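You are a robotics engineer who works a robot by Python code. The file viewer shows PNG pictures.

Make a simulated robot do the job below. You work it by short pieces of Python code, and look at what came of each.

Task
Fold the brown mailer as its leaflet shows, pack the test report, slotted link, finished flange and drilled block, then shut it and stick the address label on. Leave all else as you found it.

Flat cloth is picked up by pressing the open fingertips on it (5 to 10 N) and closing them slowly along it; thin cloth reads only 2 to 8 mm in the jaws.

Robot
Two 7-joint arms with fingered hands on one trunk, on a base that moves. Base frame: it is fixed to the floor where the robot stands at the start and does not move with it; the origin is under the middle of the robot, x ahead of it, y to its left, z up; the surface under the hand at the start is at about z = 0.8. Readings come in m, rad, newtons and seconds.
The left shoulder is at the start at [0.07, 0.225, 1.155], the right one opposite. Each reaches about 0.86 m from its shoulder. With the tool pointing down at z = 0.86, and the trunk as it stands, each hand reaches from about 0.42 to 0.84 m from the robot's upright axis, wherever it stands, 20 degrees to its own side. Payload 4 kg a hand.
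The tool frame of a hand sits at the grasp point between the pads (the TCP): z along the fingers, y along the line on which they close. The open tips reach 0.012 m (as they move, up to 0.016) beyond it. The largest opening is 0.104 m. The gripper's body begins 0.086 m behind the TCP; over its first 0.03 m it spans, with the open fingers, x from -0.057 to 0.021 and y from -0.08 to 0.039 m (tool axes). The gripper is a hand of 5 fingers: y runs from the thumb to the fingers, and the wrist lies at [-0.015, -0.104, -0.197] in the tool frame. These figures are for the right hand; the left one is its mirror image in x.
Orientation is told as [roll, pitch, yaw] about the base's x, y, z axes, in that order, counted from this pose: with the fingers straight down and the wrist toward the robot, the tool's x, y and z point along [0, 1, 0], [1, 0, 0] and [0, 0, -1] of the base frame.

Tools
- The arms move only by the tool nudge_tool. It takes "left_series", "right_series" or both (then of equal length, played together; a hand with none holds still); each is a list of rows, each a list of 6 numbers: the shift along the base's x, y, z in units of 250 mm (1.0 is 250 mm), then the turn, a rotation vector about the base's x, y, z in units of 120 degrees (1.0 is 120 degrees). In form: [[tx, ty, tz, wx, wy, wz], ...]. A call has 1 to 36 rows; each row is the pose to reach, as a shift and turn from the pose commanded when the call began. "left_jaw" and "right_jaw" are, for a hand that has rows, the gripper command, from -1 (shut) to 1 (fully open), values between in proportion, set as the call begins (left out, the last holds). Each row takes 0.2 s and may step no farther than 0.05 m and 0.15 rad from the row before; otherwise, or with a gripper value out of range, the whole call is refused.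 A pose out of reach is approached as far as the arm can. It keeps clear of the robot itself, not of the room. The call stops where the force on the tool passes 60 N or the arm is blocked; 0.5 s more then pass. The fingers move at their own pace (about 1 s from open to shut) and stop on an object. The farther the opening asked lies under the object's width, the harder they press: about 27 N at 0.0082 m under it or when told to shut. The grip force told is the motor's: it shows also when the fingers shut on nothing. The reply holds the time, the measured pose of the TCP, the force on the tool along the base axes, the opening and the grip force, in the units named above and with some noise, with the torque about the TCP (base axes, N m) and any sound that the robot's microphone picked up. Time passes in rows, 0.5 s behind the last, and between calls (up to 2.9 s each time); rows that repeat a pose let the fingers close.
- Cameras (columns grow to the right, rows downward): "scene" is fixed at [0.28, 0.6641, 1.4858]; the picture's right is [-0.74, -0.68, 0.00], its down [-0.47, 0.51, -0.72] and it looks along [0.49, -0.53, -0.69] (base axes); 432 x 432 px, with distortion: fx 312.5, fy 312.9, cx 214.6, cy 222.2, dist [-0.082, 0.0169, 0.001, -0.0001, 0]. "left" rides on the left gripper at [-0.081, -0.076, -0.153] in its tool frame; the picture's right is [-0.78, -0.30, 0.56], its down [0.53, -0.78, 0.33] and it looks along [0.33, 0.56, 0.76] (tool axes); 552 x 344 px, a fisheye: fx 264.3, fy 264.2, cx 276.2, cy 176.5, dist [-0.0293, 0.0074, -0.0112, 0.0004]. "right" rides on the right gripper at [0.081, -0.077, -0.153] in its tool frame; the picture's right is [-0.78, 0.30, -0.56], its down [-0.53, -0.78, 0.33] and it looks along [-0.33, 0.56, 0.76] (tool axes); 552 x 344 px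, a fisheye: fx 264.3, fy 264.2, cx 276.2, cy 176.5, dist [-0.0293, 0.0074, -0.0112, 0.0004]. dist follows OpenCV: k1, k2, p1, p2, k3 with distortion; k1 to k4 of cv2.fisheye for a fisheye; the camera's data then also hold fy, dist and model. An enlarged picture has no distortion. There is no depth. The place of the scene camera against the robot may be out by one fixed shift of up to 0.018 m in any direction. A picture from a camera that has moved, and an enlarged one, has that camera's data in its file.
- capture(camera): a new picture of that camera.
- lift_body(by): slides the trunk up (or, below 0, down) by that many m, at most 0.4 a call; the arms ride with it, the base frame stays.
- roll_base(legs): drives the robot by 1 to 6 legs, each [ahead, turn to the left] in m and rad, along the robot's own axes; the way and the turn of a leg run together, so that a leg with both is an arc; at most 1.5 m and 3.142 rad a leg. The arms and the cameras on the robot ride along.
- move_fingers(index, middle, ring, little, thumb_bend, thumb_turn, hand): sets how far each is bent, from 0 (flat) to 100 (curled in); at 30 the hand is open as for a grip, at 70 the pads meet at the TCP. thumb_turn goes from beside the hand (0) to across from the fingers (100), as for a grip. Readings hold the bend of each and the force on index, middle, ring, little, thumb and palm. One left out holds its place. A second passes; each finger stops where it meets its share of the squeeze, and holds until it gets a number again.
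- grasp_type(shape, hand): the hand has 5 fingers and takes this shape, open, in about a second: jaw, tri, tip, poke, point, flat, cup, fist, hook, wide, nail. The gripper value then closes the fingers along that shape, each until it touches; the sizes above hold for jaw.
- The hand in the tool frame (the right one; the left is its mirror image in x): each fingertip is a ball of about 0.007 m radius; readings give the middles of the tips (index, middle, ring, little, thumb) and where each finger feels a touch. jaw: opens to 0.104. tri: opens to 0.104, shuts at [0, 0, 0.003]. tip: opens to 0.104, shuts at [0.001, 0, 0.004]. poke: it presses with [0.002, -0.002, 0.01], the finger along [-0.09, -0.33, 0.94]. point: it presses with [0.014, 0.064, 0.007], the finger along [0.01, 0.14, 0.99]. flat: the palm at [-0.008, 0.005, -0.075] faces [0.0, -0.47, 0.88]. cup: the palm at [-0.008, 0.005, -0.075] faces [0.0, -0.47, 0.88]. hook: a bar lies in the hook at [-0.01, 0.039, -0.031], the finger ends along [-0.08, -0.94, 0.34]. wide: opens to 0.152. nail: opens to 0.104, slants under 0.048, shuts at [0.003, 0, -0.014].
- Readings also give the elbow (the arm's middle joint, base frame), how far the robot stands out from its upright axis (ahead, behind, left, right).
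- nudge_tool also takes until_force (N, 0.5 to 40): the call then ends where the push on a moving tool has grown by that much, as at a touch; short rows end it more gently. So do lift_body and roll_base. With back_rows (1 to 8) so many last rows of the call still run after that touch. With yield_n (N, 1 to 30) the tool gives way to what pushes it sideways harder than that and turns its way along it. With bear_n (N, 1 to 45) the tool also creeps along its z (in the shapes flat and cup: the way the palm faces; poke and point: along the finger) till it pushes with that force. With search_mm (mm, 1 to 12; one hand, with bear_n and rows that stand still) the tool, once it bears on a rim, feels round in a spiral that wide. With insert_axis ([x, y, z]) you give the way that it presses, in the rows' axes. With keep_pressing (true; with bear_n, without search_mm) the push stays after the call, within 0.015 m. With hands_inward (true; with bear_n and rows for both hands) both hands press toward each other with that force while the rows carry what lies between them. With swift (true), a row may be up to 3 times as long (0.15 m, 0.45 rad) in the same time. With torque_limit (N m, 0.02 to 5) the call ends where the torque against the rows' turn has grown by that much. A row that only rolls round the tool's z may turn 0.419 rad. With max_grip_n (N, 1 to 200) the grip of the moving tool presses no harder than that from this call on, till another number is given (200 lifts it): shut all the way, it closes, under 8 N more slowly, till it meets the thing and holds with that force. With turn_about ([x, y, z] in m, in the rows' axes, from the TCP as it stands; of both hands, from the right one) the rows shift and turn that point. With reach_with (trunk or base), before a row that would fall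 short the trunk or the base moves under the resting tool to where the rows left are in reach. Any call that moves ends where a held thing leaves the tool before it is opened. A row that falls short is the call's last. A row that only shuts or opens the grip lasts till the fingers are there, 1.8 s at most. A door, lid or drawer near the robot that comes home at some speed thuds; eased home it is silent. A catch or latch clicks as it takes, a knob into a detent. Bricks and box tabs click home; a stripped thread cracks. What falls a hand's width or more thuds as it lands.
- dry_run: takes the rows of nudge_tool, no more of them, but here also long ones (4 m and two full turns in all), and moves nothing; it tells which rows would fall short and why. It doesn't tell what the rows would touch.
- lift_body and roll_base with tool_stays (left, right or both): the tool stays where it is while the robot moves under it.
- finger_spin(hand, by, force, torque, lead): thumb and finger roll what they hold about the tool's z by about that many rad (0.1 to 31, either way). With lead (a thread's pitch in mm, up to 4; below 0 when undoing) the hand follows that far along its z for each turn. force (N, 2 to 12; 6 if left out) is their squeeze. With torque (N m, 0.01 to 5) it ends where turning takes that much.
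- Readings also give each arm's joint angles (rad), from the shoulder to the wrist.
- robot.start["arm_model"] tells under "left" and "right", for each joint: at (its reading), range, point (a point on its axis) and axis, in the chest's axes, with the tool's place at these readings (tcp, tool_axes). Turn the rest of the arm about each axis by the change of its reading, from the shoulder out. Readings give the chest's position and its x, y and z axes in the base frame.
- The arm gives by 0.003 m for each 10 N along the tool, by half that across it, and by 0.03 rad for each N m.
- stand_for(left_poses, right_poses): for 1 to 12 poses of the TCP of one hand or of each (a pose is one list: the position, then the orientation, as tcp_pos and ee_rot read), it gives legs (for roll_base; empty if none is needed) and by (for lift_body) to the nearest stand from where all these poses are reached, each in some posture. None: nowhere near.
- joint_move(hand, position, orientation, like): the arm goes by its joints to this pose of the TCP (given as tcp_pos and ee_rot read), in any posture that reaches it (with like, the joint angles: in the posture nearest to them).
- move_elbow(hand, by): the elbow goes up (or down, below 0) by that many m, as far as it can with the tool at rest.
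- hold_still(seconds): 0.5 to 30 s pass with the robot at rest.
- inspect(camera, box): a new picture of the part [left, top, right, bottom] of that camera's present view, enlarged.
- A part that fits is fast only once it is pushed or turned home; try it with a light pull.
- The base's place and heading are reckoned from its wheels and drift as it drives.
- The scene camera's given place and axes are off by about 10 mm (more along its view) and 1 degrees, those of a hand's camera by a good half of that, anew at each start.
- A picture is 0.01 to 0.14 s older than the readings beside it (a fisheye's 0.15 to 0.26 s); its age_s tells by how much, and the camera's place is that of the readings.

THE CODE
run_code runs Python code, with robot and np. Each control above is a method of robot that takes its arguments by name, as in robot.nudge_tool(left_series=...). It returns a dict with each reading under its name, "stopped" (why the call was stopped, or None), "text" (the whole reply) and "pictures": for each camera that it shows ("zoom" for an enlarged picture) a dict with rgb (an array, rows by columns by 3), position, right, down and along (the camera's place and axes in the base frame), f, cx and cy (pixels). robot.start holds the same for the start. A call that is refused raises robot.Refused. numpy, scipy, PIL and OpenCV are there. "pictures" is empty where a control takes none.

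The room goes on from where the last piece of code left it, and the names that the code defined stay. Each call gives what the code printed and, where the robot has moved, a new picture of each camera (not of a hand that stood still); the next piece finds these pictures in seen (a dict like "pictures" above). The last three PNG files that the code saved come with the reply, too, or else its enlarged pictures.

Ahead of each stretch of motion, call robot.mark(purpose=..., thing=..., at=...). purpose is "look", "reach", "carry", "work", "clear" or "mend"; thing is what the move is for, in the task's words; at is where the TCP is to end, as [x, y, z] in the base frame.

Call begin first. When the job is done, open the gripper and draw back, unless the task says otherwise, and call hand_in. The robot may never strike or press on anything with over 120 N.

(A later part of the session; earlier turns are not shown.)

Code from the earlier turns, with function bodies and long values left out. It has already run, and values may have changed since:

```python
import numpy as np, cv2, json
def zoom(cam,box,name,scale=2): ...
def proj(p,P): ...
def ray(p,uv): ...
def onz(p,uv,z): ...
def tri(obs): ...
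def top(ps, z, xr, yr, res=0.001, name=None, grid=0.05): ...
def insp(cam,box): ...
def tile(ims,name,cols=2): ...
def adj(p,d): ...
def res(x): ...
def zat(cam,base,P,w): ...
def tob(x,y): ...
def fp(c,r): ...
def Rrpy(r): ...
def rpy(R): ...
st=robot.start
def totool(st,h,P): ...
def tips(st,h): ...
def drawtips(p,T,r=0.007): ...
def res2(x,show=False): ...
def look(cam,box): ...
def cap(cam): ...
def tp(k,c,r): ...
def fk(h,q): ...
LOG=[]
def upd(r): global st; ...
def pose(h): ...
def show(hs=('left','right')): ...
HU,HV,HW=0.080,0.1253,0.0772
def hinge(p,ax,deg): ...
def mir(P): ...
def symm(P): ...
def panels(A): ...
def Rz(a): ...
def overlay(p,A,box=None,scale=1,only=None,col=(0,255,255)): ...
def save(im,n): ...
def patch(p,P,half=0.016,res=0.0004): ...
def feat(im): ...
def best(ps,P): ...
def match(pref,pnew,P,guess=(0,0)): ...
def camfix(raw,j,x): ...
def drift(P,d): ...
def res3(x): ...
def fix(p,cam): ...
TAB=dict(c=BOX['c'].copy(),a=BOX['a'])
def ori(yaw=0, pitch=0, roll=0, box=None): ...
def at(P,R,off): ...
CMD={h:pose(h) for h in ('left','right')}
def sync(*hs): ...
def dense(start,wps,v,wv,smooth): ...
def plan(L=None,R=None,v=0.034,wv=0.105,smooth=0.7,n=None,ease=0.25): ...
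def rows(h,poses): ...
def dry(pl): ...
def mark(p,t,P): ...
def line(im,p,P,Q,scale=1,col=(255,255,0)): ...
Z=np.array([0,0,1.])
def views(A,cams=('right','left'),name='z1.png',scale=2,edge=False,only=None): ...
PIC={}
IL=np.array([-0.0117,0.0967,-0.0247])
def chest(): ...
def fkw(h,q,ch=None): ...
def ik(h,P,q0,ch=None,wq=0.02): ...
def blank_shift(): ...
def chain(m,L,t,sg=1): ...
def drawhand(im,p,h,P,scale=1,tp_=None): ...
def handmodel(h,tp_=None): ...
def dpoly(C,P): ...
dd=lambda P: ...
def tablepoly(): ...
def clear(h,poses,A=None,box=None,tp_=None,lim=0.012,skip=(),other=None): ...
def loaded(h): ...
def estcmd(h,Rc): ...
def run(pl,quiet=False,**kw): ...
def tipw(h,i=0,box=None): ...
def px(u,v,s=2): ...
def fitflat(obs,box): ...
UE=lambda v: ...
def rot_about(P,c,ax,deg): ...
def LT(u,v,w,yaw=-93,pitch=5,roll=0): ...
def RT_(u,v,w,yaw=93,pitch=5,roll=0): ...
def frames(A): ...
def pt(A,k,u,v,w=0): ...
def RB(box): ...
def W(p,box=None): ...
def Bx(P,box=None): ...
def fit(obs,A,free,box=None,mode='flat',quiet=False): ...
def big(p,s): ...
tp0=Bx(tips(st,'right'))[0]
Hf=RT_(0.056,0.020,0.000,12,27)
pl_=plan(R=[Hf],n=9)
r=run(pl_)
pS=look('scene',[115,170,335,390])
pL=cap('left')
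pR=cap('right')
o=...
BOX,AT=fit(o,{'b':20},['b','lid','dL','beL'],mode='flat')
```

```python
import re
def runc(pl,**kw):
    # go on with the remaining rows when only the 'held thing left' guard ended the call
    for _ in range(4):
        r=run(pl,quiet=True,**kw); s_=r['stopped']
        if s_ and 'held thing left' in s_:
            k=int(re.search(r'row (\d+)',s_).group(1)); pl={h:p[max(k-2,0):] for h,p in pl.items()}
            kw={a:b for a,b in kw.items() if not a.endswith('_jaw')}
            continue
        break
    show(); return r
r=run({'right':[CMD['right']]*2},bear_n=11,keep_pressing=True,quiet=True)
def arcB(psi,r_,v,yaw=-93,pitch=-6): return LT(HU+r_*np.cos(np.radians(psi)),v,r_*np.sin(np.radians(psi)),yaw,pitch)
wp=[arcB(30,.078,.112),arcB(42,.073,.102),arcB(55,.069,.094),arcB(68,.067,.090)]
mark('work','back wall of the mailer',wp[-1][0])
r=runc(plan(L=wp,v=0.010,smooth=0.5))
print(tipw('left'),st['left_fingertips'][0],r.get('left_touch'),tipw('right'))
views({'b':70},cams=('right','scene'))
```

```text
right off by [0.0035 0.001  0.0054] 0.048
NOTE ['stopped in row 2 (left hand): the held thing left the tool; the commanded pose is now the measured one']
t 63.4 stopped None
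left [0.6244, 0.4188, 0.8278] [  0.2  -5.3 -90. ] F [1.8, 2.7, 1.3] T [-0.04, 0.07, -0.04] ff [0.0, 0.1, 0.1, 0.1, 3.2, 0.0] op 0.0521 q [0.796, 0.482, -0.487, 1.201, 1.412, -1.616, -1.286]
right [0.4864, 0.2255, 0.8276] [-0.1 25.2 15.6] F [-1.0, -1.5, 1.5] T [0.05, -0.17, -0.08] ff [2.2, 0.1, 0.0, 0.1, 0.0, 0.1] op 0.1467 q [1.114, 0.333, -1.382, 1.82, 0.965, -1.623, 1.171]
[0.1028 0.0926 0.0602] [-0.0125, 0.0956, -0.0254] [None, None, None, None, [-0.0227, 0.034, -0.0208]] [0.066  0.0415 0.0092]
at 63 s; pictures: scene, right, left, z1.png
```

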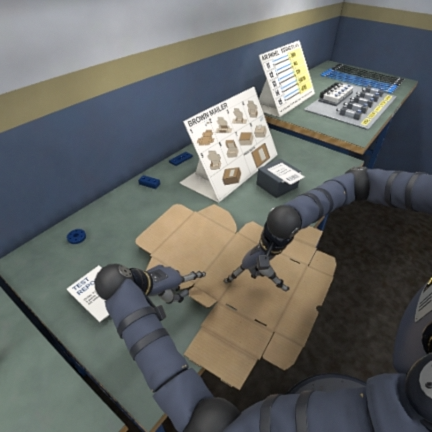

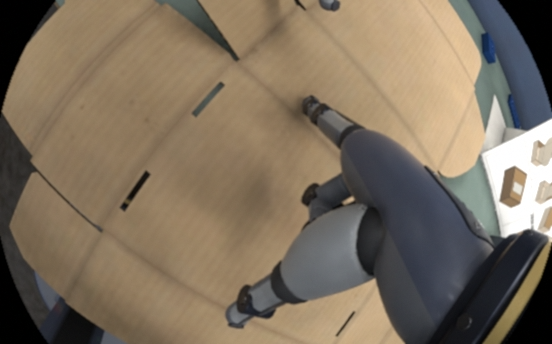

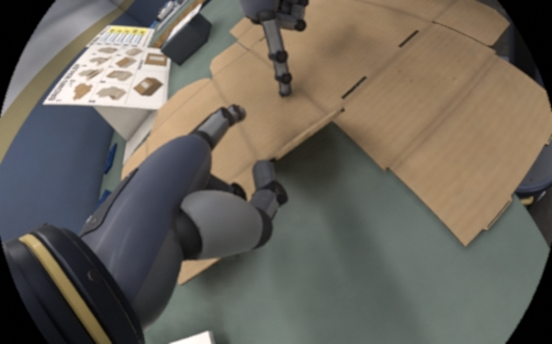

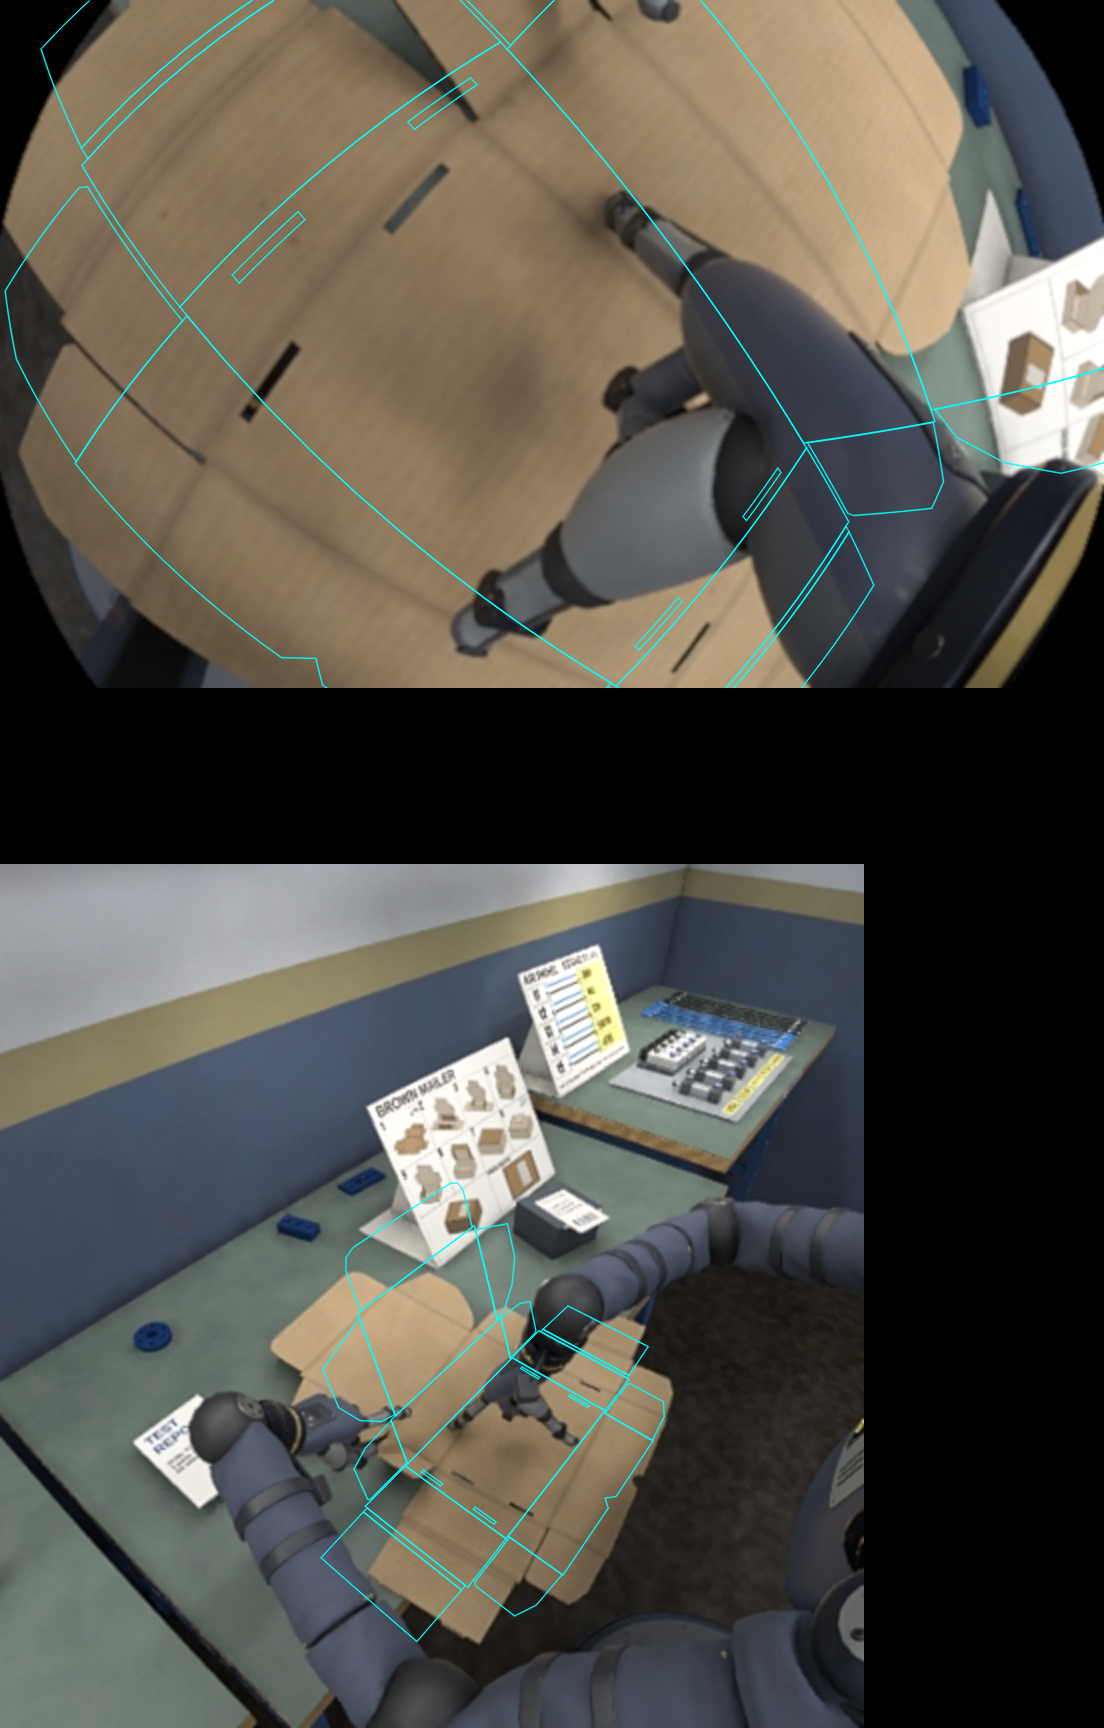

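```python
pS=look('scene',[115,170,345,400]); pL=cap('left'); pR=cap('right')
save(big(pS,2),'z1.png'); tile([big(pL,2),big(pR,2)],'z2.png',1)
for l in LOG[-3:]: print(l['time'],l['stopped'],l['left_finger forces'],l['right_finger forces'],l['right_ft_force'],l.get('right_still pressing with'))
```

```text
60.4 None [7.0, 0.1, 0.1, 0.1, 1.1, 0.0] [10.3, 0.0, 0.0, 0.0, 0.0, 0.1] [2.1, -1.3, 10.0] None
61.3 stopped in row 2 (left hand): the held thing left the tool; the commanded pose is now the measured one [10.6, 0.0, 0.0, 0.0, 0.0, 0.1] [5.2, 0.0, 0.0, 0.0, 0.1, 0.0] [-2.7, 0.6, 5.2] None
63.4 None [0.0, 0.1, 0.1, 0.1, 3.2, 0.0] [2.2, 0.1, 0.0, 0.1, 0.0, 0.1] [-1.0, -1.5, 1.5] None
at 63 s; pictures: z1.png, z2.png
```

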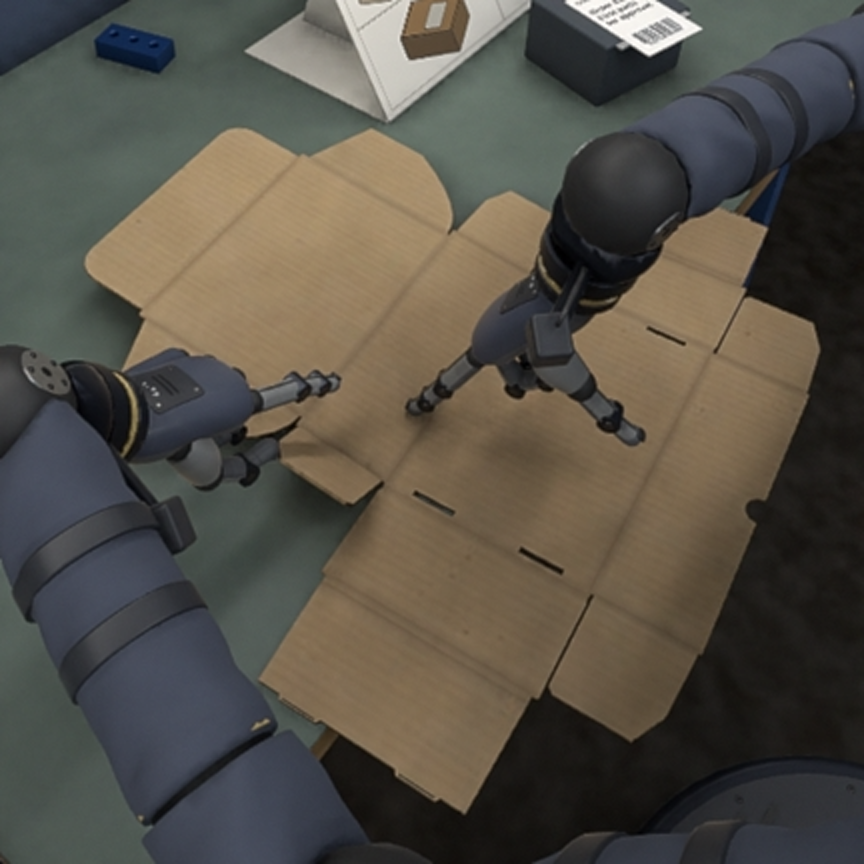

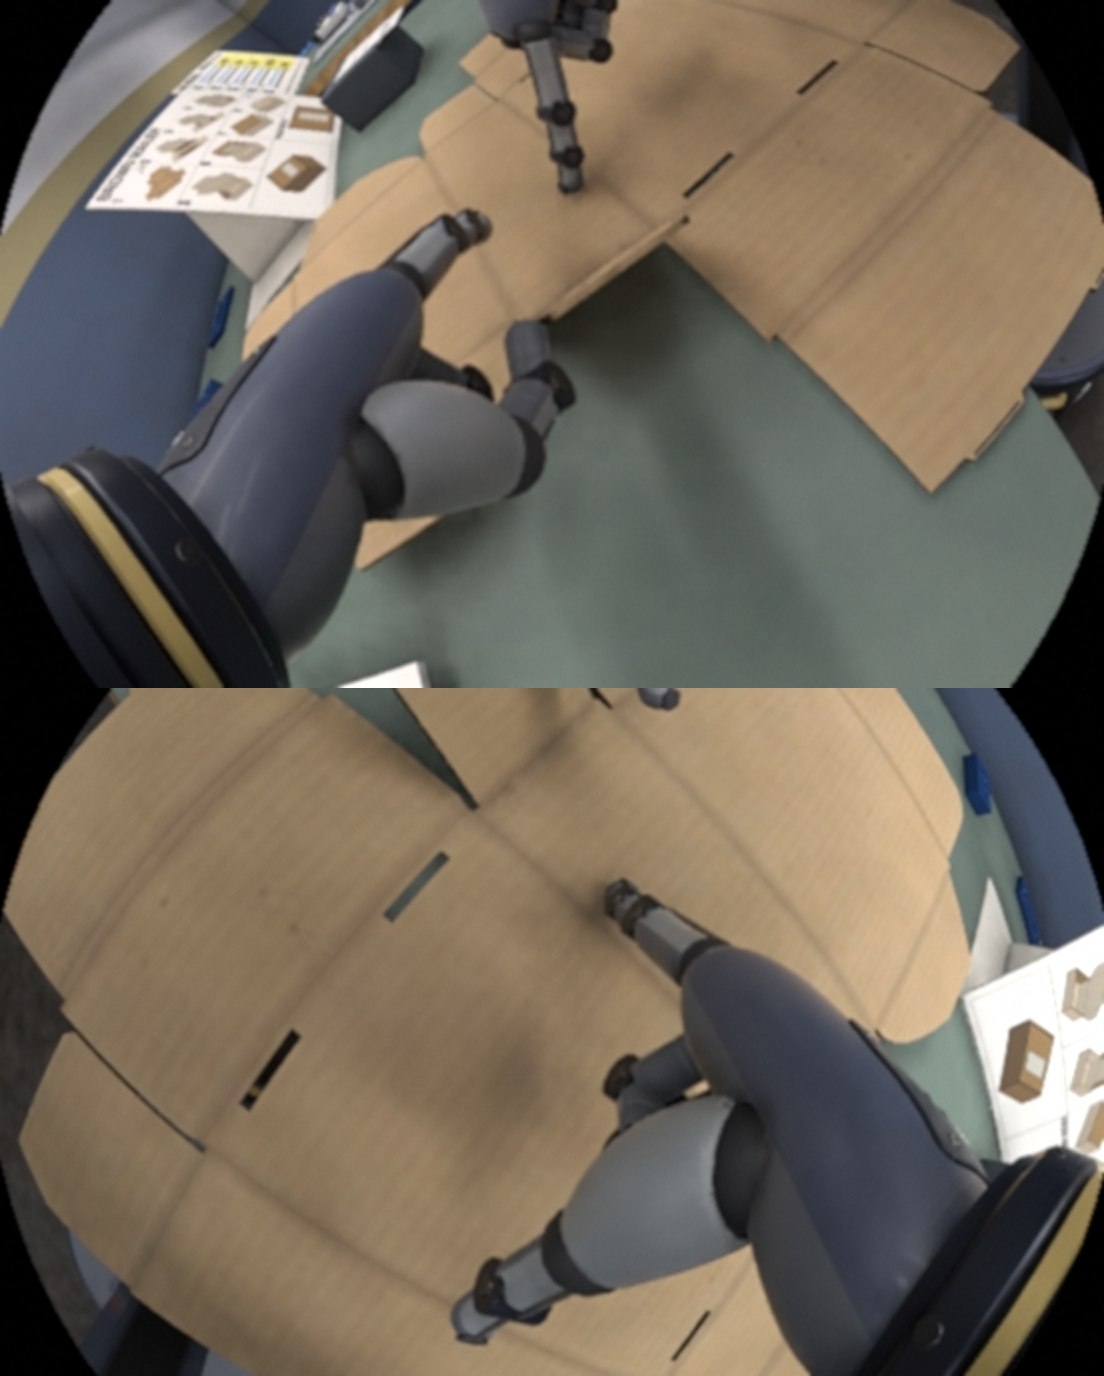

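```python
o=[(pS,px(434,503),'base',.042,.117),(pS,px(541,561),'base',-.042,.117),(pS,px(666,336),'base',-.042,-.117),(pS,px(715,351),'base',-.08,-.121),(pS,px(592,595),'base',-.08,.121),(pS,px(382,482),'base',.08,.121),
(pS,px(140,316),'lid',.3115,.1125),(pS,px(303,154),'lid',.3115,-.1125),(pS,px(372,129),'dR',.2806,-.1813),(pS,px(512,191),'beR',.1395,-.195),(pS,px(301,416),'b',.157,.1125),(pS,px(451,232),'b',.157,-.1125),(pS,px(702,656),'f',-.157,.121),(pS,px(810,394),'f',-.157,-.121),(pS,px(466,813),'iL',-.0735,.2842),(pS,px(259,680),'iL',.0735,.2842),(pS,px(279,459),'beL',.1395,.195),
(pL,px(708,175),'base',.042,.117),(pL,px(818,77),'base',-.042,.117),(pL,px(688,220),'base',.08,.121),(pL,px(553,318),'beL',.1395,.195),(pL,px(931,492),'iL',.0735,.2842),(pL,px(360,568),'dL',.2806,.1813),
(pR,px(271,382),'base',-.042,.117),(pR,px(417,199),'base',.042,.117),(pR,px(691,647),'base',-.042,-.117),(pR,px(203,461),'base',-.08,.121),(pR,px(476,120),'base',.08,.121),(pR,px(610,19),'b',.157,.1125)]
BOX,AT=fit(o,{'b':20},['b','lid','dL','beL'],mode='flat')
B6,A6=fit(o,AT,['b','lid','dL','beL'],mode='full')
U=Rz(BOX['a'])[:,0]; V=Rz(BOX['a'])[:,1]
print(BOX,Bx(BOX['c'],TAB),np.degrees(BOX['a']-TAB['a']),UE(0.125),UE(-0.125))
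print(tipw('left'),tipw('left',4),tipw('right'))
print({k:W(P)[:,2].min().round(4) for k,P in panels(AT).items() if k in('tuck','lid')})
```

```text
res mm [ 0.7  0.7  0.5  2.3  0.9  2.6  0.8  0.8  0.2  1.5  2.6  2.1  1.1  1.1
  0.6  0.4  2.6  3.8  3.5 17.5  0.7  2.6  3.5  1.7  0.4  2.2  1.   1.6
  2. ]
{'b': 11.4, 'lid': -4.2, 'dL': 2.9, 'beL': 42.3} shift [-0.0172 -0.0286  0.    ] turn 7.7 [0. 0.]
res mm [ 0.3  0.7  0.4  1.7  0.7  2.5  0.8  0.8  0.3  1.8  2.3  1.8  1.2  0.5
  0.7  0.3  1.5  2.3  1.9 17.1  1.4  2.1  4.1  2.6  0.7  3.1  1.5  0.7
  1.7]
{'b': 10.5, 'lid': -3.6, 'dL': 2.2, 'beL': 41.8} shift [-0.0004  0.0007  0.0021] turn -0.0 [ 0.1 -0.2]
{'c': array([0.49905246, 0.19800125, 0.8016    ]), 'a': np.float64(0.19239800589342712)} [-0.16499524 -0.04277058  0.        ] 6.233666557132832 0.00827150782214086 -0.018874365290271856
[0.1352 0.104  0.0602] [0.1425 0.1702 0.0537] [0.0919 0.0583 0.0092]
{'lid': np.float64(0.8169), 'tuck': np.float64(0.8364)}
at 63 s; pictures: none, as the robot has not moved
```

```python
def runc(pl,hold=None,quiet=False,**kw):
    pl=dict(pl); n=len(next(iter(pl.values())))
    for h,P in (hold or {}).items(): pl[h]=[P]*n
    for _ in range(3):
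        r=run(pl,quiet=True,**kw); s_=r['stopped']
        if s_ and 'held thing left' in s_:
            k=int(re.search(r'row (\d+)',s_).group(1)); pl={h:p[max(k-2,0):] for h,p in pl.items()}
            kw={a:b for a,b in kw.items() if not a.endswith('_jaw')}
            continue
        break
    if not quiet: show()
    return r
sync()
HR=RT_(0.043,0.030,-0.001,5,25)
pl_=plan(L=[LT(0.165,0.125,0.070,-92,-3),LT(0.205,0.205,0.052,-75,2),LT(0.230,0.200,0.016,-68,3)],R=[(CMD['right'][0]+Z*0.014,CMD['right'][1]),RT_(0.043,0.030,0.022,5,25),RT_(0.043,0.030,0.008,5,25)],v=0.018,smooth=0.5)
print(clear('left',pl_['left'][1:],AT)); 
def arcB(psi,r_,v,yaw,pitch): return LT(HU+r_*np.cos(np.radians(psi)),v,r_*np.sin(np.radians(psi)),yaw,pitch)
wp=[LT(0.232,0.160,0.014,-68,2),arcB(15,.153,.152,-72,-4),arcB(30,.150,.143,-80,-8),arcB(45,.143,.130,-90,-8),arcB(60,.132,.110,-98,-8),arcB(75,.120,.090,-104,-8),arcB(90,.115,.085,-104,-8),arcB(103,.115,.085,-104,-8)]
print(clear('left',wp,other=[HR])); print(clear('right',[HR],{'b':112}))
dry(plan(L=[pl_['left'][-1]]+wp,R=[HR]))
```

```text
{'table': (np.float64(11.4), 'index3', 7)}
{'table': (np.float64(9.3), 'index3', 0)}
{'table': (np.float64(-4.9), 'index3', 0), 'base': (np.float64(-6.5), 'index3', 0), 'lid': (np.float64(8.3), 'wrist', 0), 'tuck': (np.float64(-3.2), 'wrist', 0)}
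DRY every row is in reach
left fingertips at the last pose, as now bent (base frame): [[0.536, 0.293, 0.913], [0.563, 0.398, 0.931], [0.579, 0.401, 0.935], [0.591, 0.401, 0.939], [0.533, 0.359, 0.904]]
right fingertips at the last pose, as now bent (base frame): [[0.536, 0.247, 0.801], [0.465, 0.194, 0.873], [0.47, 0.179, 0.879], [0.474, 0.169, 0.882], [0.393, 0.182, 0.842]]
at 63 s; pictures: scene
```

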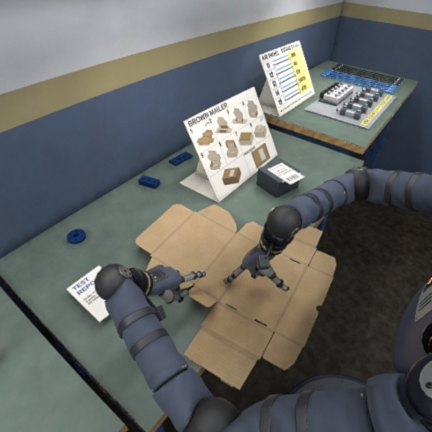

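```python
HR=RT_(0.042,0.030,-0.001,5,23)
pl_=plan(L=[LT(0.165,0.125,0.070,-92,-3),LT(0.205,0.205,0.052,-75,2),LT(0.230,0.200,0.016,-68,3)],R=[(CMD['right'][0]+Z*0.014,CMD['right'][1]),RT_(0.042,0.030,0.022,5,23),RT_(0.042,0.030,0.008,5,23),HR],v=0.018,smooth=0.4)
mark('mend','back wall of the mailer',pl_['left'][-1][0])
r=runc(pl_); print(tipw('left'),tipw('right'),st['right_fingertips'][0])
views(AT,cams=('left','right'))
```

```text
right off by [-0.0011  0.0005  0.005 ] 0.032
t 66.5 stopped None
left [0.6442, 0.5281, 0.7969] [ -0.2   2.8 -57.1] F [-0.3, -0.4, 1.2] T [0.01, -0.01, -0.01] ff [0.1, 0.0, 0.0, 0.1, 0.0, 0.1] op 0.0513 q [0.691, 0.621, -0.407, 1.241, 1.215, -1.389, -0.922]
right [0.4424, 0.1972, 0.8201] [ 0.7 21.3 16.4] F [-3.9, -2.9, 12.9] T [0.41, -1.02, -0.14] ff [11.8, 0.1, 0.0, 0.0, 0.0, 0.0] op 0.1426 q [1.045, 0.45, -1.41, 2.058, 0.857, -1.628, 1.274]
[0.2301 0.2018 0.016 ] [0.0399 0.031  0.0064] [0.0122, 0.095, -0.0239]
at 66 s; pictures: scene, right, left, z1.png
```

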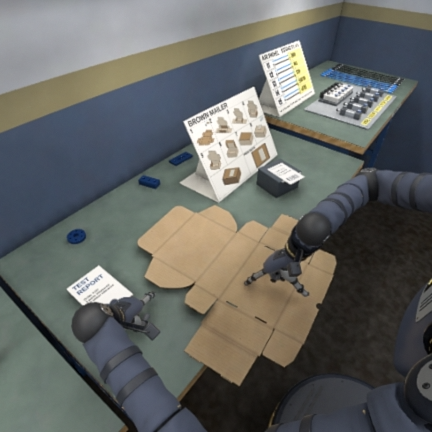

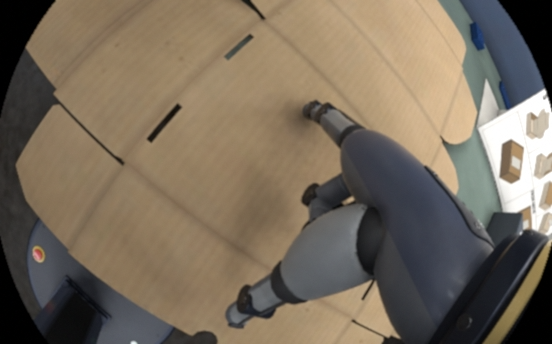

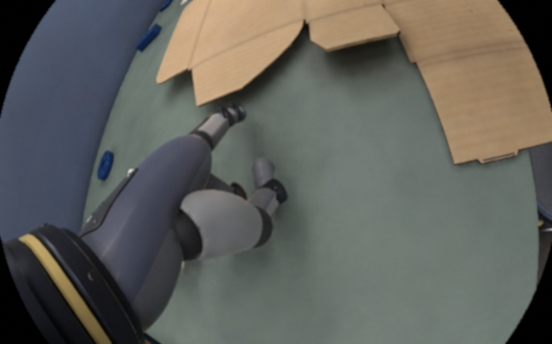

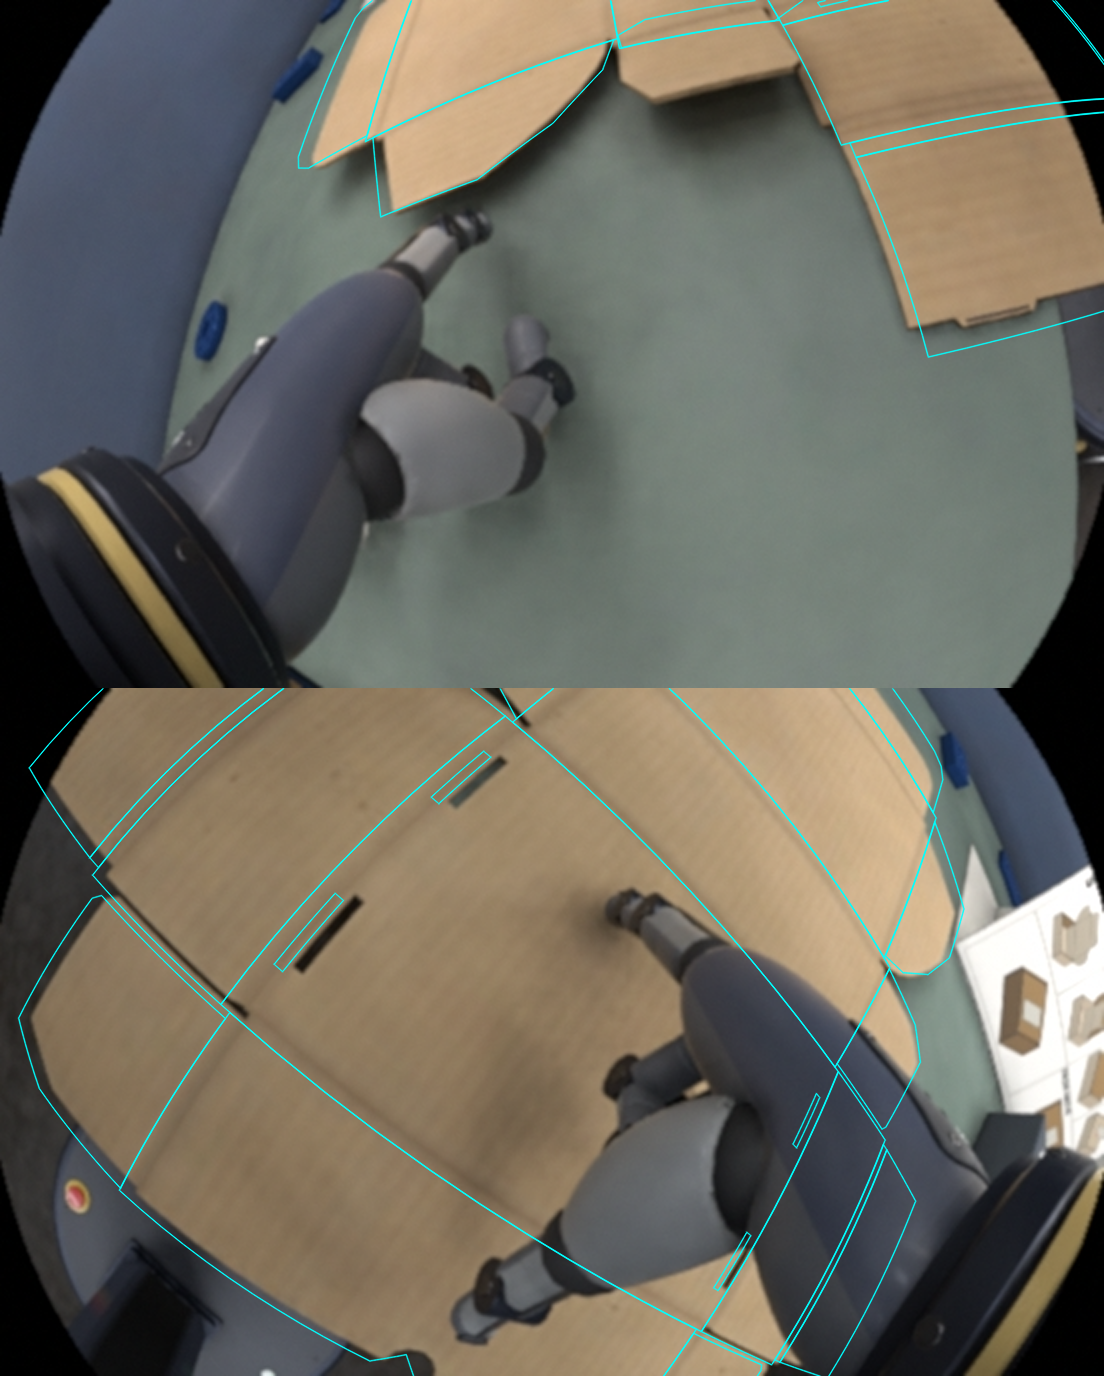

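```python
pL,pR=PIC['left'],PIC['right']; pS=look('scene',[125,190,285,350])
save(big(pS,2),'z1.png'); zz=look('left',[150,0,330,140]); save(big(zz,2),'z2.png')
```

```text
at 66 s; pictures: z1.png, z2.png
```

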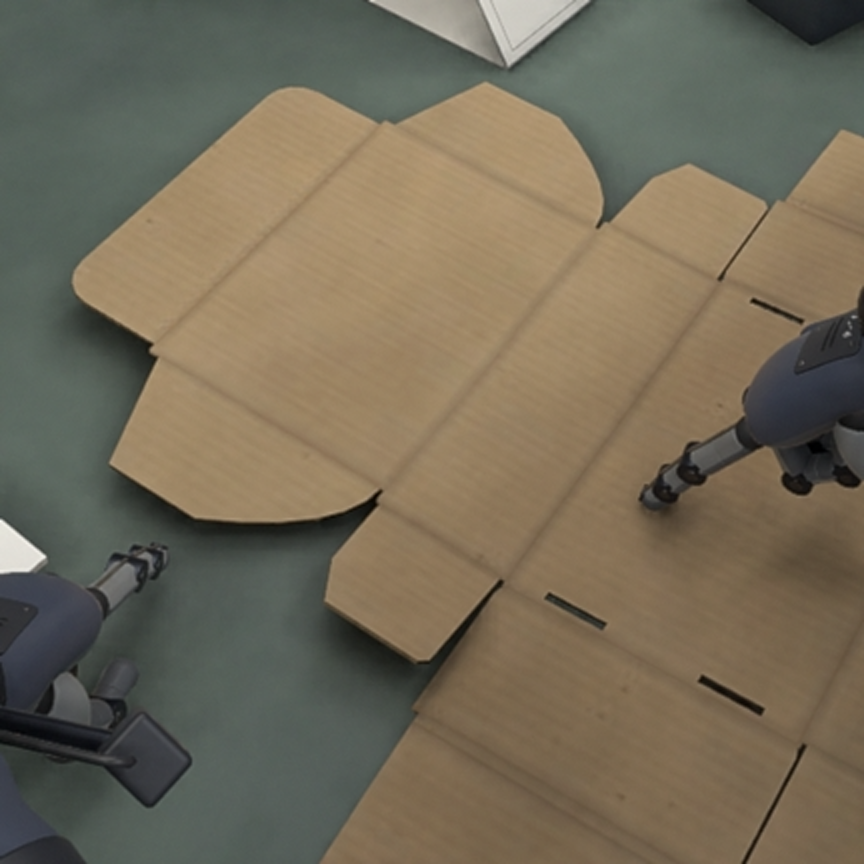

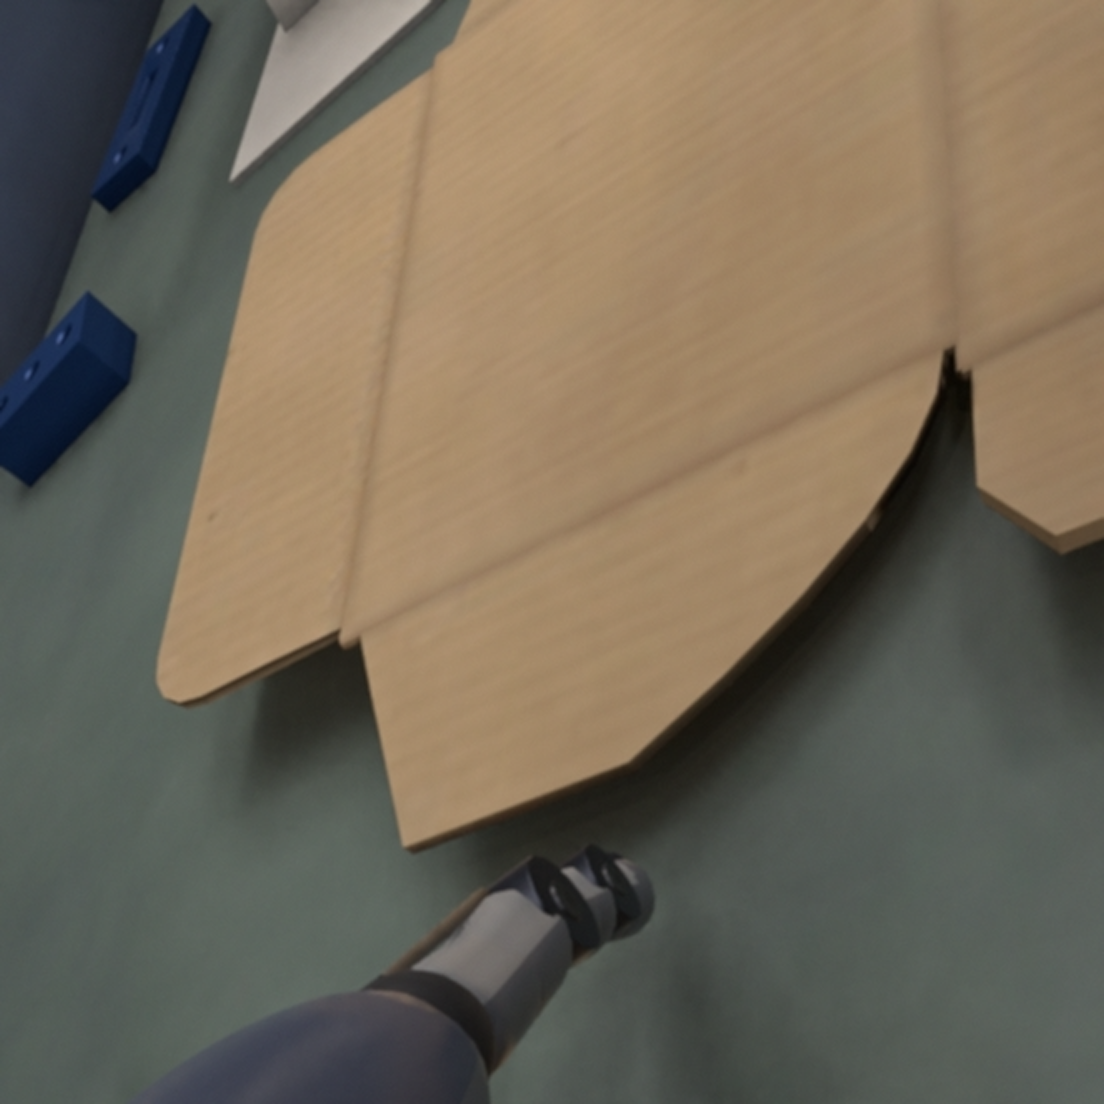

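```python
o=[(pS,px(576,610),'base',.042,.117),(pS,px(732,695),'base',-.042,.117),(pS,px(777,311),'base',.042,-.117),(pS,px(802,745),'base',-.08,.121),(pS,px(501,581),'base',.08,.121),(pS,px(720,279),'base',.08,-.121),
(pS,px(150,350),'lid',.3115,.1125),(pS,px(386,122),'lid',.3115,-.1125),(pS,px(486,82),'dR',.2806,-.1813),(pS,px(689,163),'beR',.1395,-.195),(pS,px(381,490),'b',.157,.1125),(pS,px(109,462),'dL',.2806,.1813),(pS,px(193,516),'dL',.2254,.1813),(pS,px(325,601),'beL',.1395,.195),
(zz,px(405,848),'dL',.2806,.1813),(zz,px(633,762),'dL',.2254,.1813),(zz,px(340,640),'lid',.3115,.1125),(zz,px(953,346),'b',.157,.1125),(zz,px(1058,536),'beL',.1395,.195),(zz,px(437,57),'lid',.3115,-.1125),(pL,px(909,327),'iL',.0735,.2842),
(pR,px(329,247),'base',-.042,.117),(pR,px(477,94),'base',.042,.117),(pR,px(247,328),'base',-.08,.121)]
BOX,AT=fit(o,AT,['b','lid','dL','beL'],mode='flat')
for a,b in ((11,14),(12,15),(13,18)): X,e=tri([o[a][:2],o[b][:2]]); print(Bx(X).round(4),e)
print(pt(AT,'dL',.2254,.1813),pt(AT,'dL',.2806,.1813),tipw('left'))
```

```text
res mm [1.1 0.8 0.6 0.5 1.8 1.6 0.7 1.5 0.8 0.2 2.8 0.4 1.1 1.  1.5 2.1 2.4 1.
 0.8 1.2 2.3 0.4 1.6 0.9]
{'b': 7.8, 'lid': -3.1, 'dL': 1.6, 'beL': 18.0} shift [ 0.0025 -0.0073  0.    ] turn -0.4 [0. 0.]
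[0.2786 0.1811 0.0228] [array([ 0.9, -0.2]), array([-1.4,  1.9])]
[0.2231 0.1819 0.0188] [array([1.5, 0.3]), array([-3.5,  2.5])]
[0.1346 0.1938 0.0337] [array([-0.2, -0.2]), array([1. , 0.1])]
[0.22431697 0.1812738  0.01782586] [0.27933521 0.1812738  0.02230175] [0.226  0.2109 0.016 ]
at 66 s; pictures: none, as the robot has not moved
```

```python
U=Rz(BOX['a'])[:,0]; V=Rz(BOX['a'])[:,1]
HR=CMD['right']
wp=[LT(0.240,0.196,0.0085,-68,5),LT(0.243,0.168,0.008,-68,5),arcB(11,.163,.157,-70,0),arcB(22,.160,.148,-75,-6),arcB(34,.155,.140,-83,-8),arcB(46,.147,.130,-91,-8)]
pl_=plan(L=wp,v=0.014,smooth=0.3)
print(clear('left',pl_['left']),len(pl_['left']))
r=dry(pl_)
if 'every row is in reach' in r['text']:
    mark('work','back wall of the mailer',wp[-1][0])
    r=runc(pl_,hold={'right':HR}); print(tipw('left'),st['left_fingertips'][0],r.get('left_touch'),tipw('right'))
    views({'b':48},cams=('left','right','scene'))
```

```text
{'table': (np.float64(3.6), 'index3', 2)} 10
DRY every row is in reach
left fingertips at the last pose, as now bent (base frame): [[0.657, 0.352, 0.908], [0.66, 0.46, 0.926], [0.675, 0.466, 0.93], [0.686, 0.469, 0.934], [0.64, 0.415, 0.899]]
right off by [0.0028 0.0014 0.0045] 0.029
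t 69.0 stopped None
left [0.6542, 0.4452, 0.8668] [  0.2  -7.8 -80.2] F [0.6, 1.5, -0.7] T [0.03, 0.06, 0.11] ff [2.2, 0.0, 0.1, 0.0, 0.1, 0.0] op 0.0499 q [0.855, 0.499, -0.414, 1.155, 1.412, -1.595, -1.187]
right [0.4463, 0.1981, 0.8196] [ 0.5 21.4 16.5] F [2.8, 0.0, 10.0] T [0.39, -0.89, -0.09] ff [9.5, 0.0, 0.0, 0.0, 0.0, 0.1] op 0.1428 q [1.047, 0.449, -1.41, 2.051, 0.857, -1.627, 1.267]
[0.1834 0.131  0.1022] [-0.0106, 0.0951, -0.0244] [[-0.0149, 0.099, -0.0296], None, None, None, None] [0.0434 0.0379 0.0062]
at 69 s; pictures: scene, left
```

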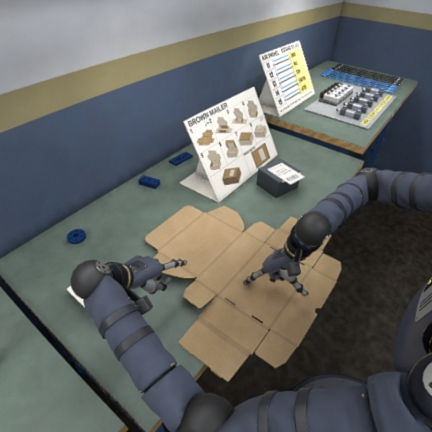

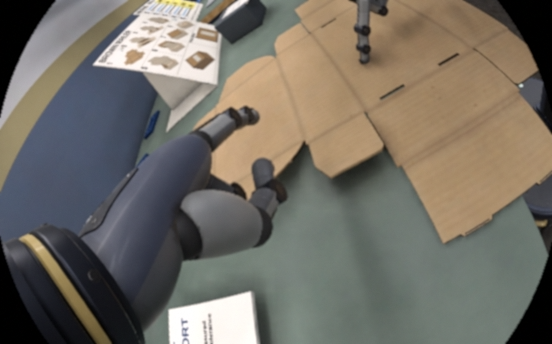

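```python
save(big(PIC['left'],2),'y0.png')
pS=look('scene',[125,180,345,400]); pL=cap('left'); pR=cap('right')
save(big(pS,2),'z1.png'); tile([big(pL,2),big(pR,2)],'z2.png',1)
```

```text
at 69 s; pictures: y0.png, z1.png, z2.png
```

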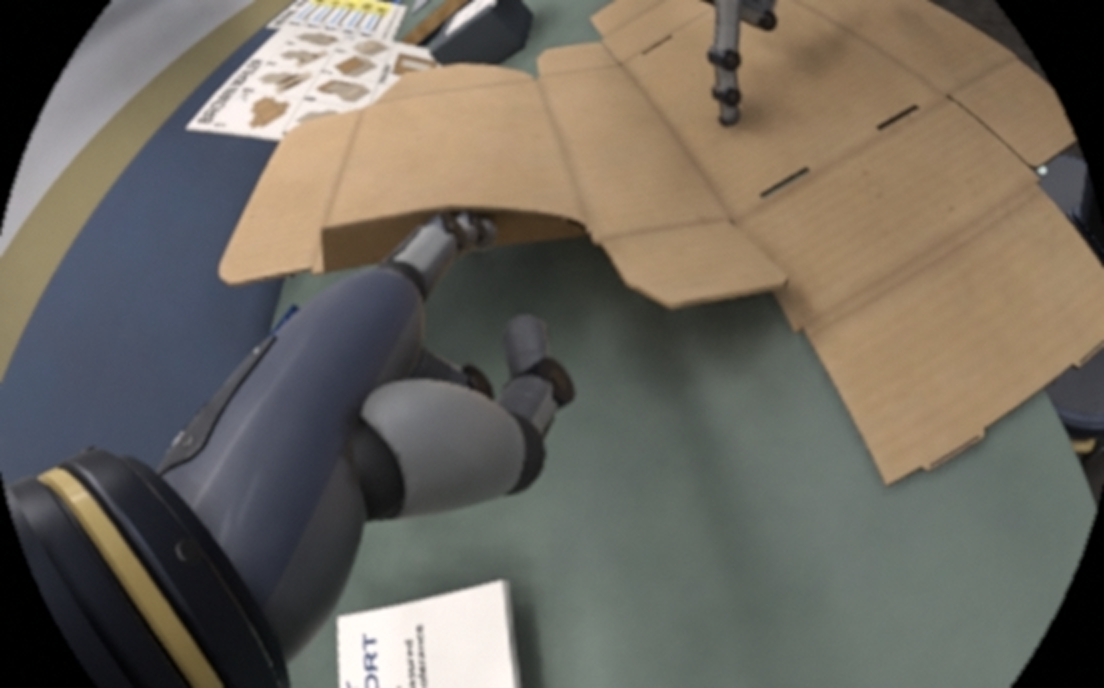

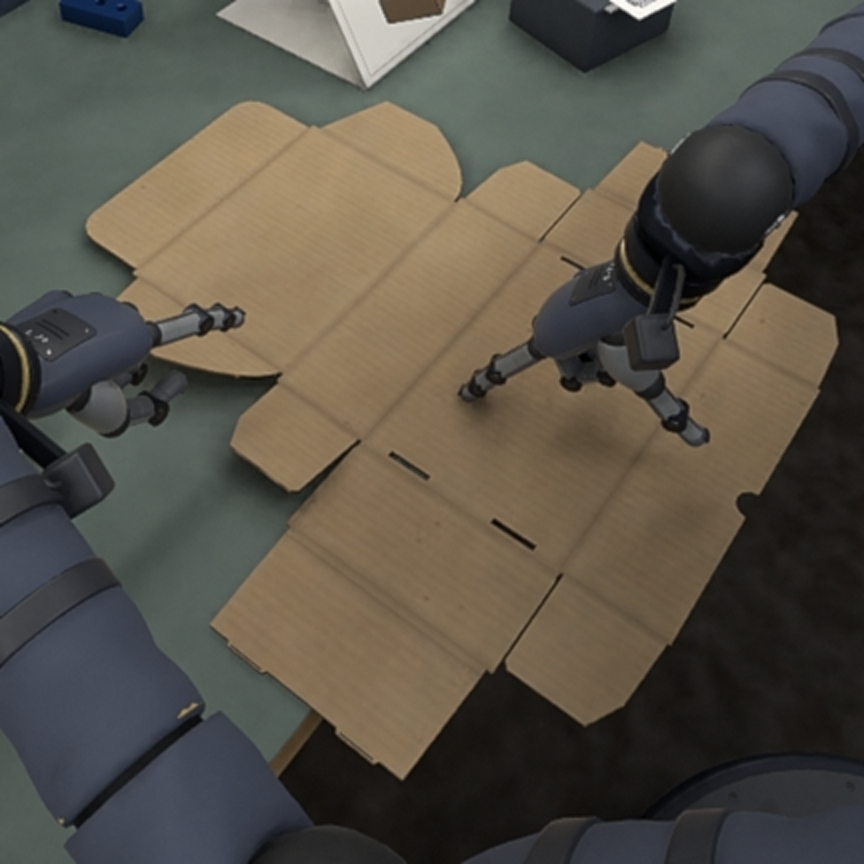

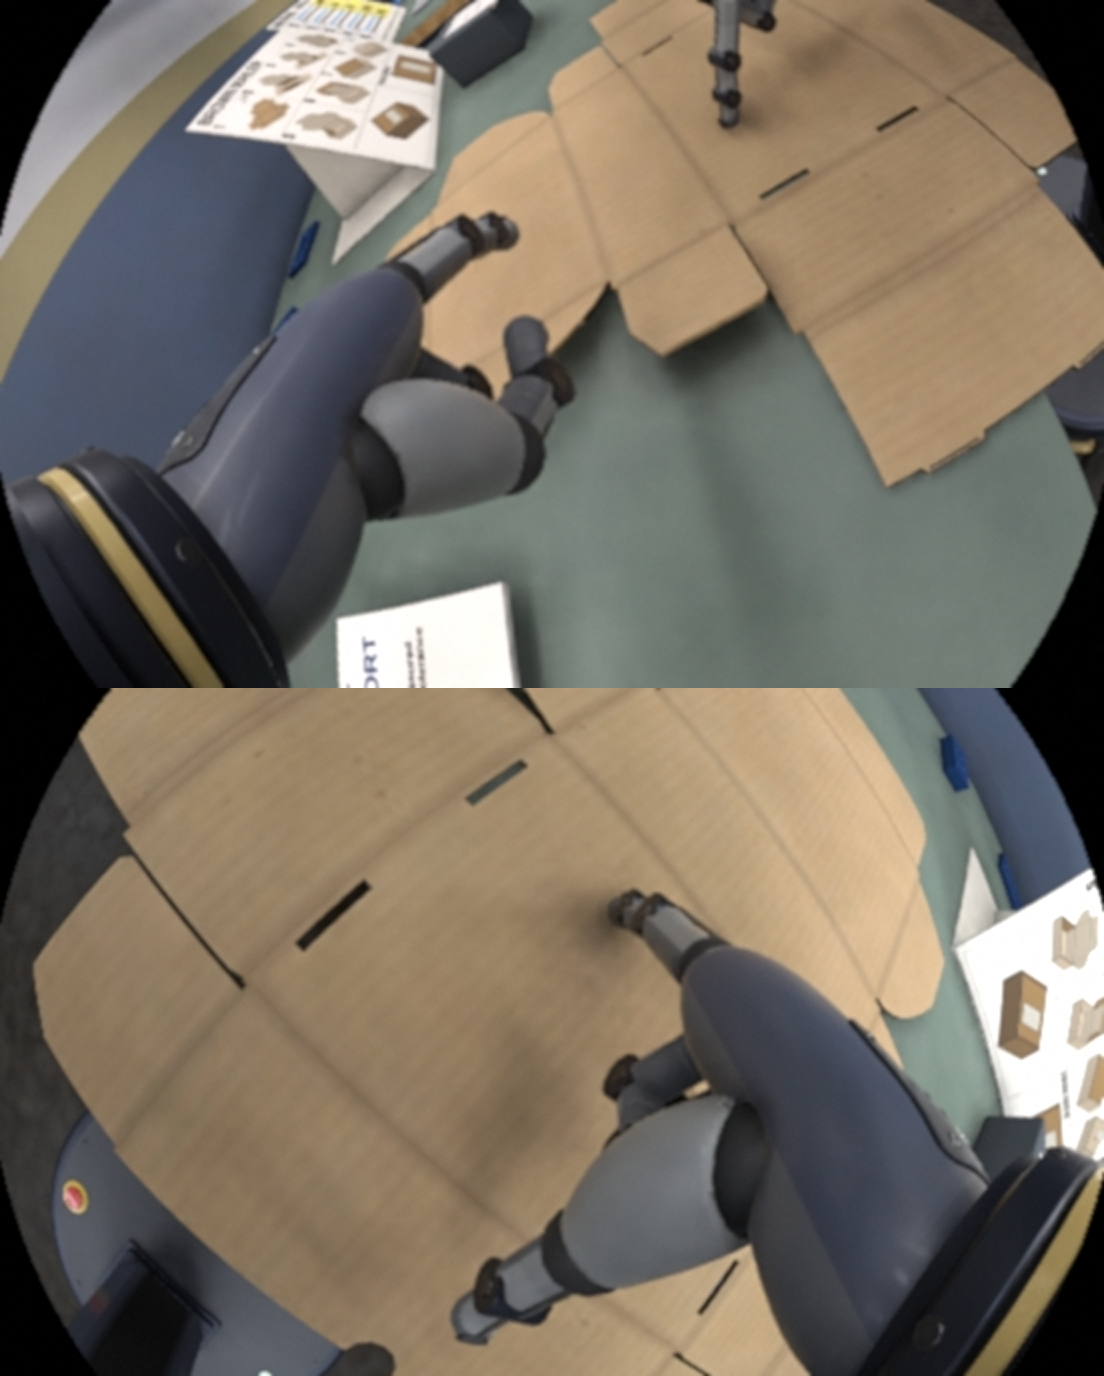

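```python
o=[(pS,px(409,466),'base',.042,.117),(pS,px(513,534),'base',-.042,.117),(pS,px(724,338),'base',-.08,-.121),(pS,px(560,575),'base',-.08,.121),(pS,px(359,440),'base',.08,.121),(pS,px(541,240),'base',.08,-.121),
(pS,px(133,273),'lid',.3115,.1125),(pS,px(313,125),'lid',.3115,-.1125),(pS,px(386,101),'dR',.2806,-.1813),(pS,px(527,160),'beR',.1395,-.195),(pS,px(281,372),'b',.157,.1125),(pS,px(457,201),'b',.157,-.1125),(pS,px(230,445),'beL',.1395,.195),(pS,px(404,779),'iL',-.0735,.2842),(pS,px(210,624),'iL',.0735,.2842),(pS,px(149,354),'dL',.2254,.1813),
(pL,px(785,183),'base',.042,.117),(pL,px(897,118),'base',-.042,.117),(pL,px(608,283),'b',.157,.1125),(pL,px(662,354),'beL',.1395,.195),(pL,px(890,486),'iL',.0735,.2842),
(pR,px(334,226),'base',-.042,.117),(pR,px(497,94),'base',.042,.117),(pR,px(243,299),'base',-.08,.121),(pR,px(718,599),'base',-.042,-.117)]
BOX,AT=fit(o,AT,['b','lid','dL','beL'],mode='flat')
p0=PIC['left']
o2=[(p0,px(583,221),'b',.157,.1125),(p0,px(670,306),'beL',.1395,.195),(p0,px(322,272),'lid',.3115,.1125),(p0,px(322,230),'dL',.2806,.1813),(p0,px(440,207),'dL',.2254,.1813),(p0,px(362,110),'lid',.3115,-.1125),(p0,px(538,78),'b',.157,-.1125)]
_,A2=fit(o2,dict(AT,b=30,dL=50),['b','lid','dL'],mode='none')
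print(Bx(BOX['c'],TAB),np.degrees(BOX['a']-TAB['a']),UE(0.125),UE(-0.125),tipw('right'),tipw('left'))
print(pt(AT,'dL',.2254,.1813),pt(AT,'dL',.2806,.1813),pt(AT,'lid',.3115,.1125),pt(AT,'tuck',.37,.1))
```

```text
res mm [0.3 0.4 2.1 2.1 2.1 2.2 0.6 0.2 0.5 1.6 3.  0.6 0.4 0.4 0.7 3.1 4.2 3.2
 1.6 2.  3.2 1.8 1.  0.4 1. ]
{'b': 4.9, 'lid': -4.4, 'dL': 25.2, 'beL': 16.6} shift [-0.0028 -0.0011  0.    ] turn -5.4 [0. 0.]
res mm [7.2 2.9 6.9 3.4 1.1 1.3 0.5]
{'b': 34.3, 'lid': -1.2, 'dL': 55.1, 'beL': 16.6} shift [0. 0. 0.] turn 0.0 [0. 0.]
[-0.16444333 -0.05111589  0.        ] 0.37539025446689683 -0.009402579260615277 -0.01104051652228606 [0.0423 0.0432 0.0062] [0.1729 0.1491 0.1022]
[0.2248285  0.17474802 0.03657317] [0.2800259  0.17474802 0.03710842] [0.31120858 0.1125     0.00810713] [0.36970583 0.1        0.00867437]
at 69 s; pictures: none, as the robot has not moved
```

```python
U=Rz(BOX['a'])[:,0]; V=Rz(BOX['a'])[:,1]
wp=[LT(0.190,0.20,0.095,-80,-10),LT(0.200,0.225,0.072,-65,-12)]
pl_=plan(L=wp); print(clear('left',pl_['left'],AT))
mark('mend','back wall of the mailer',wp[-1][0])
r=runc(pl_,quiet=True)
r=upd(robot.grasp_type(shape='flat',hand='left')); show(); print(st['left_bend'],st['left_fingertips'])
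```

```text
{}
t 72.6 stopped None
left [0.6427, 0.5131, 0.8294] [  0.3 -12.  -60. ] F [-0.8, -0.6, -0.3] T [-0.05, -0.01, -0.01] ff [0.0, 0.0, 0.0, 0.1, 0.0, 0.0] op 0.0962 q [0.6, 0.627, -0.243, 1.292, 1.41, -1.36, -1.058]
right [0.4451, 0.1988, 0.8184] [ 0.4 21.7 16.4] F [1.1, -0.1, 8.9] T [0.36, -0.86, -0.14] ff [8.7, 0.0, 0.1, 0.1, 0.1, 0.0] op 0.1452 q [1.045, 0.449, -1.41, 2.051, 0.862, -1.628, 1.267]
[0.0, 3.0, 4.0, 14.0, 33.0, 18.0] [[-0.0123, 0.0966, -0.0252], [0.0112, 0.1032, -0.0165], [0.0327, 0.0926, -0.0187], [0.0565, 0.0659, -0.0277], [-0.0413, 0.056, -0.0458]]
at 73 s; pictures: scene, left
```

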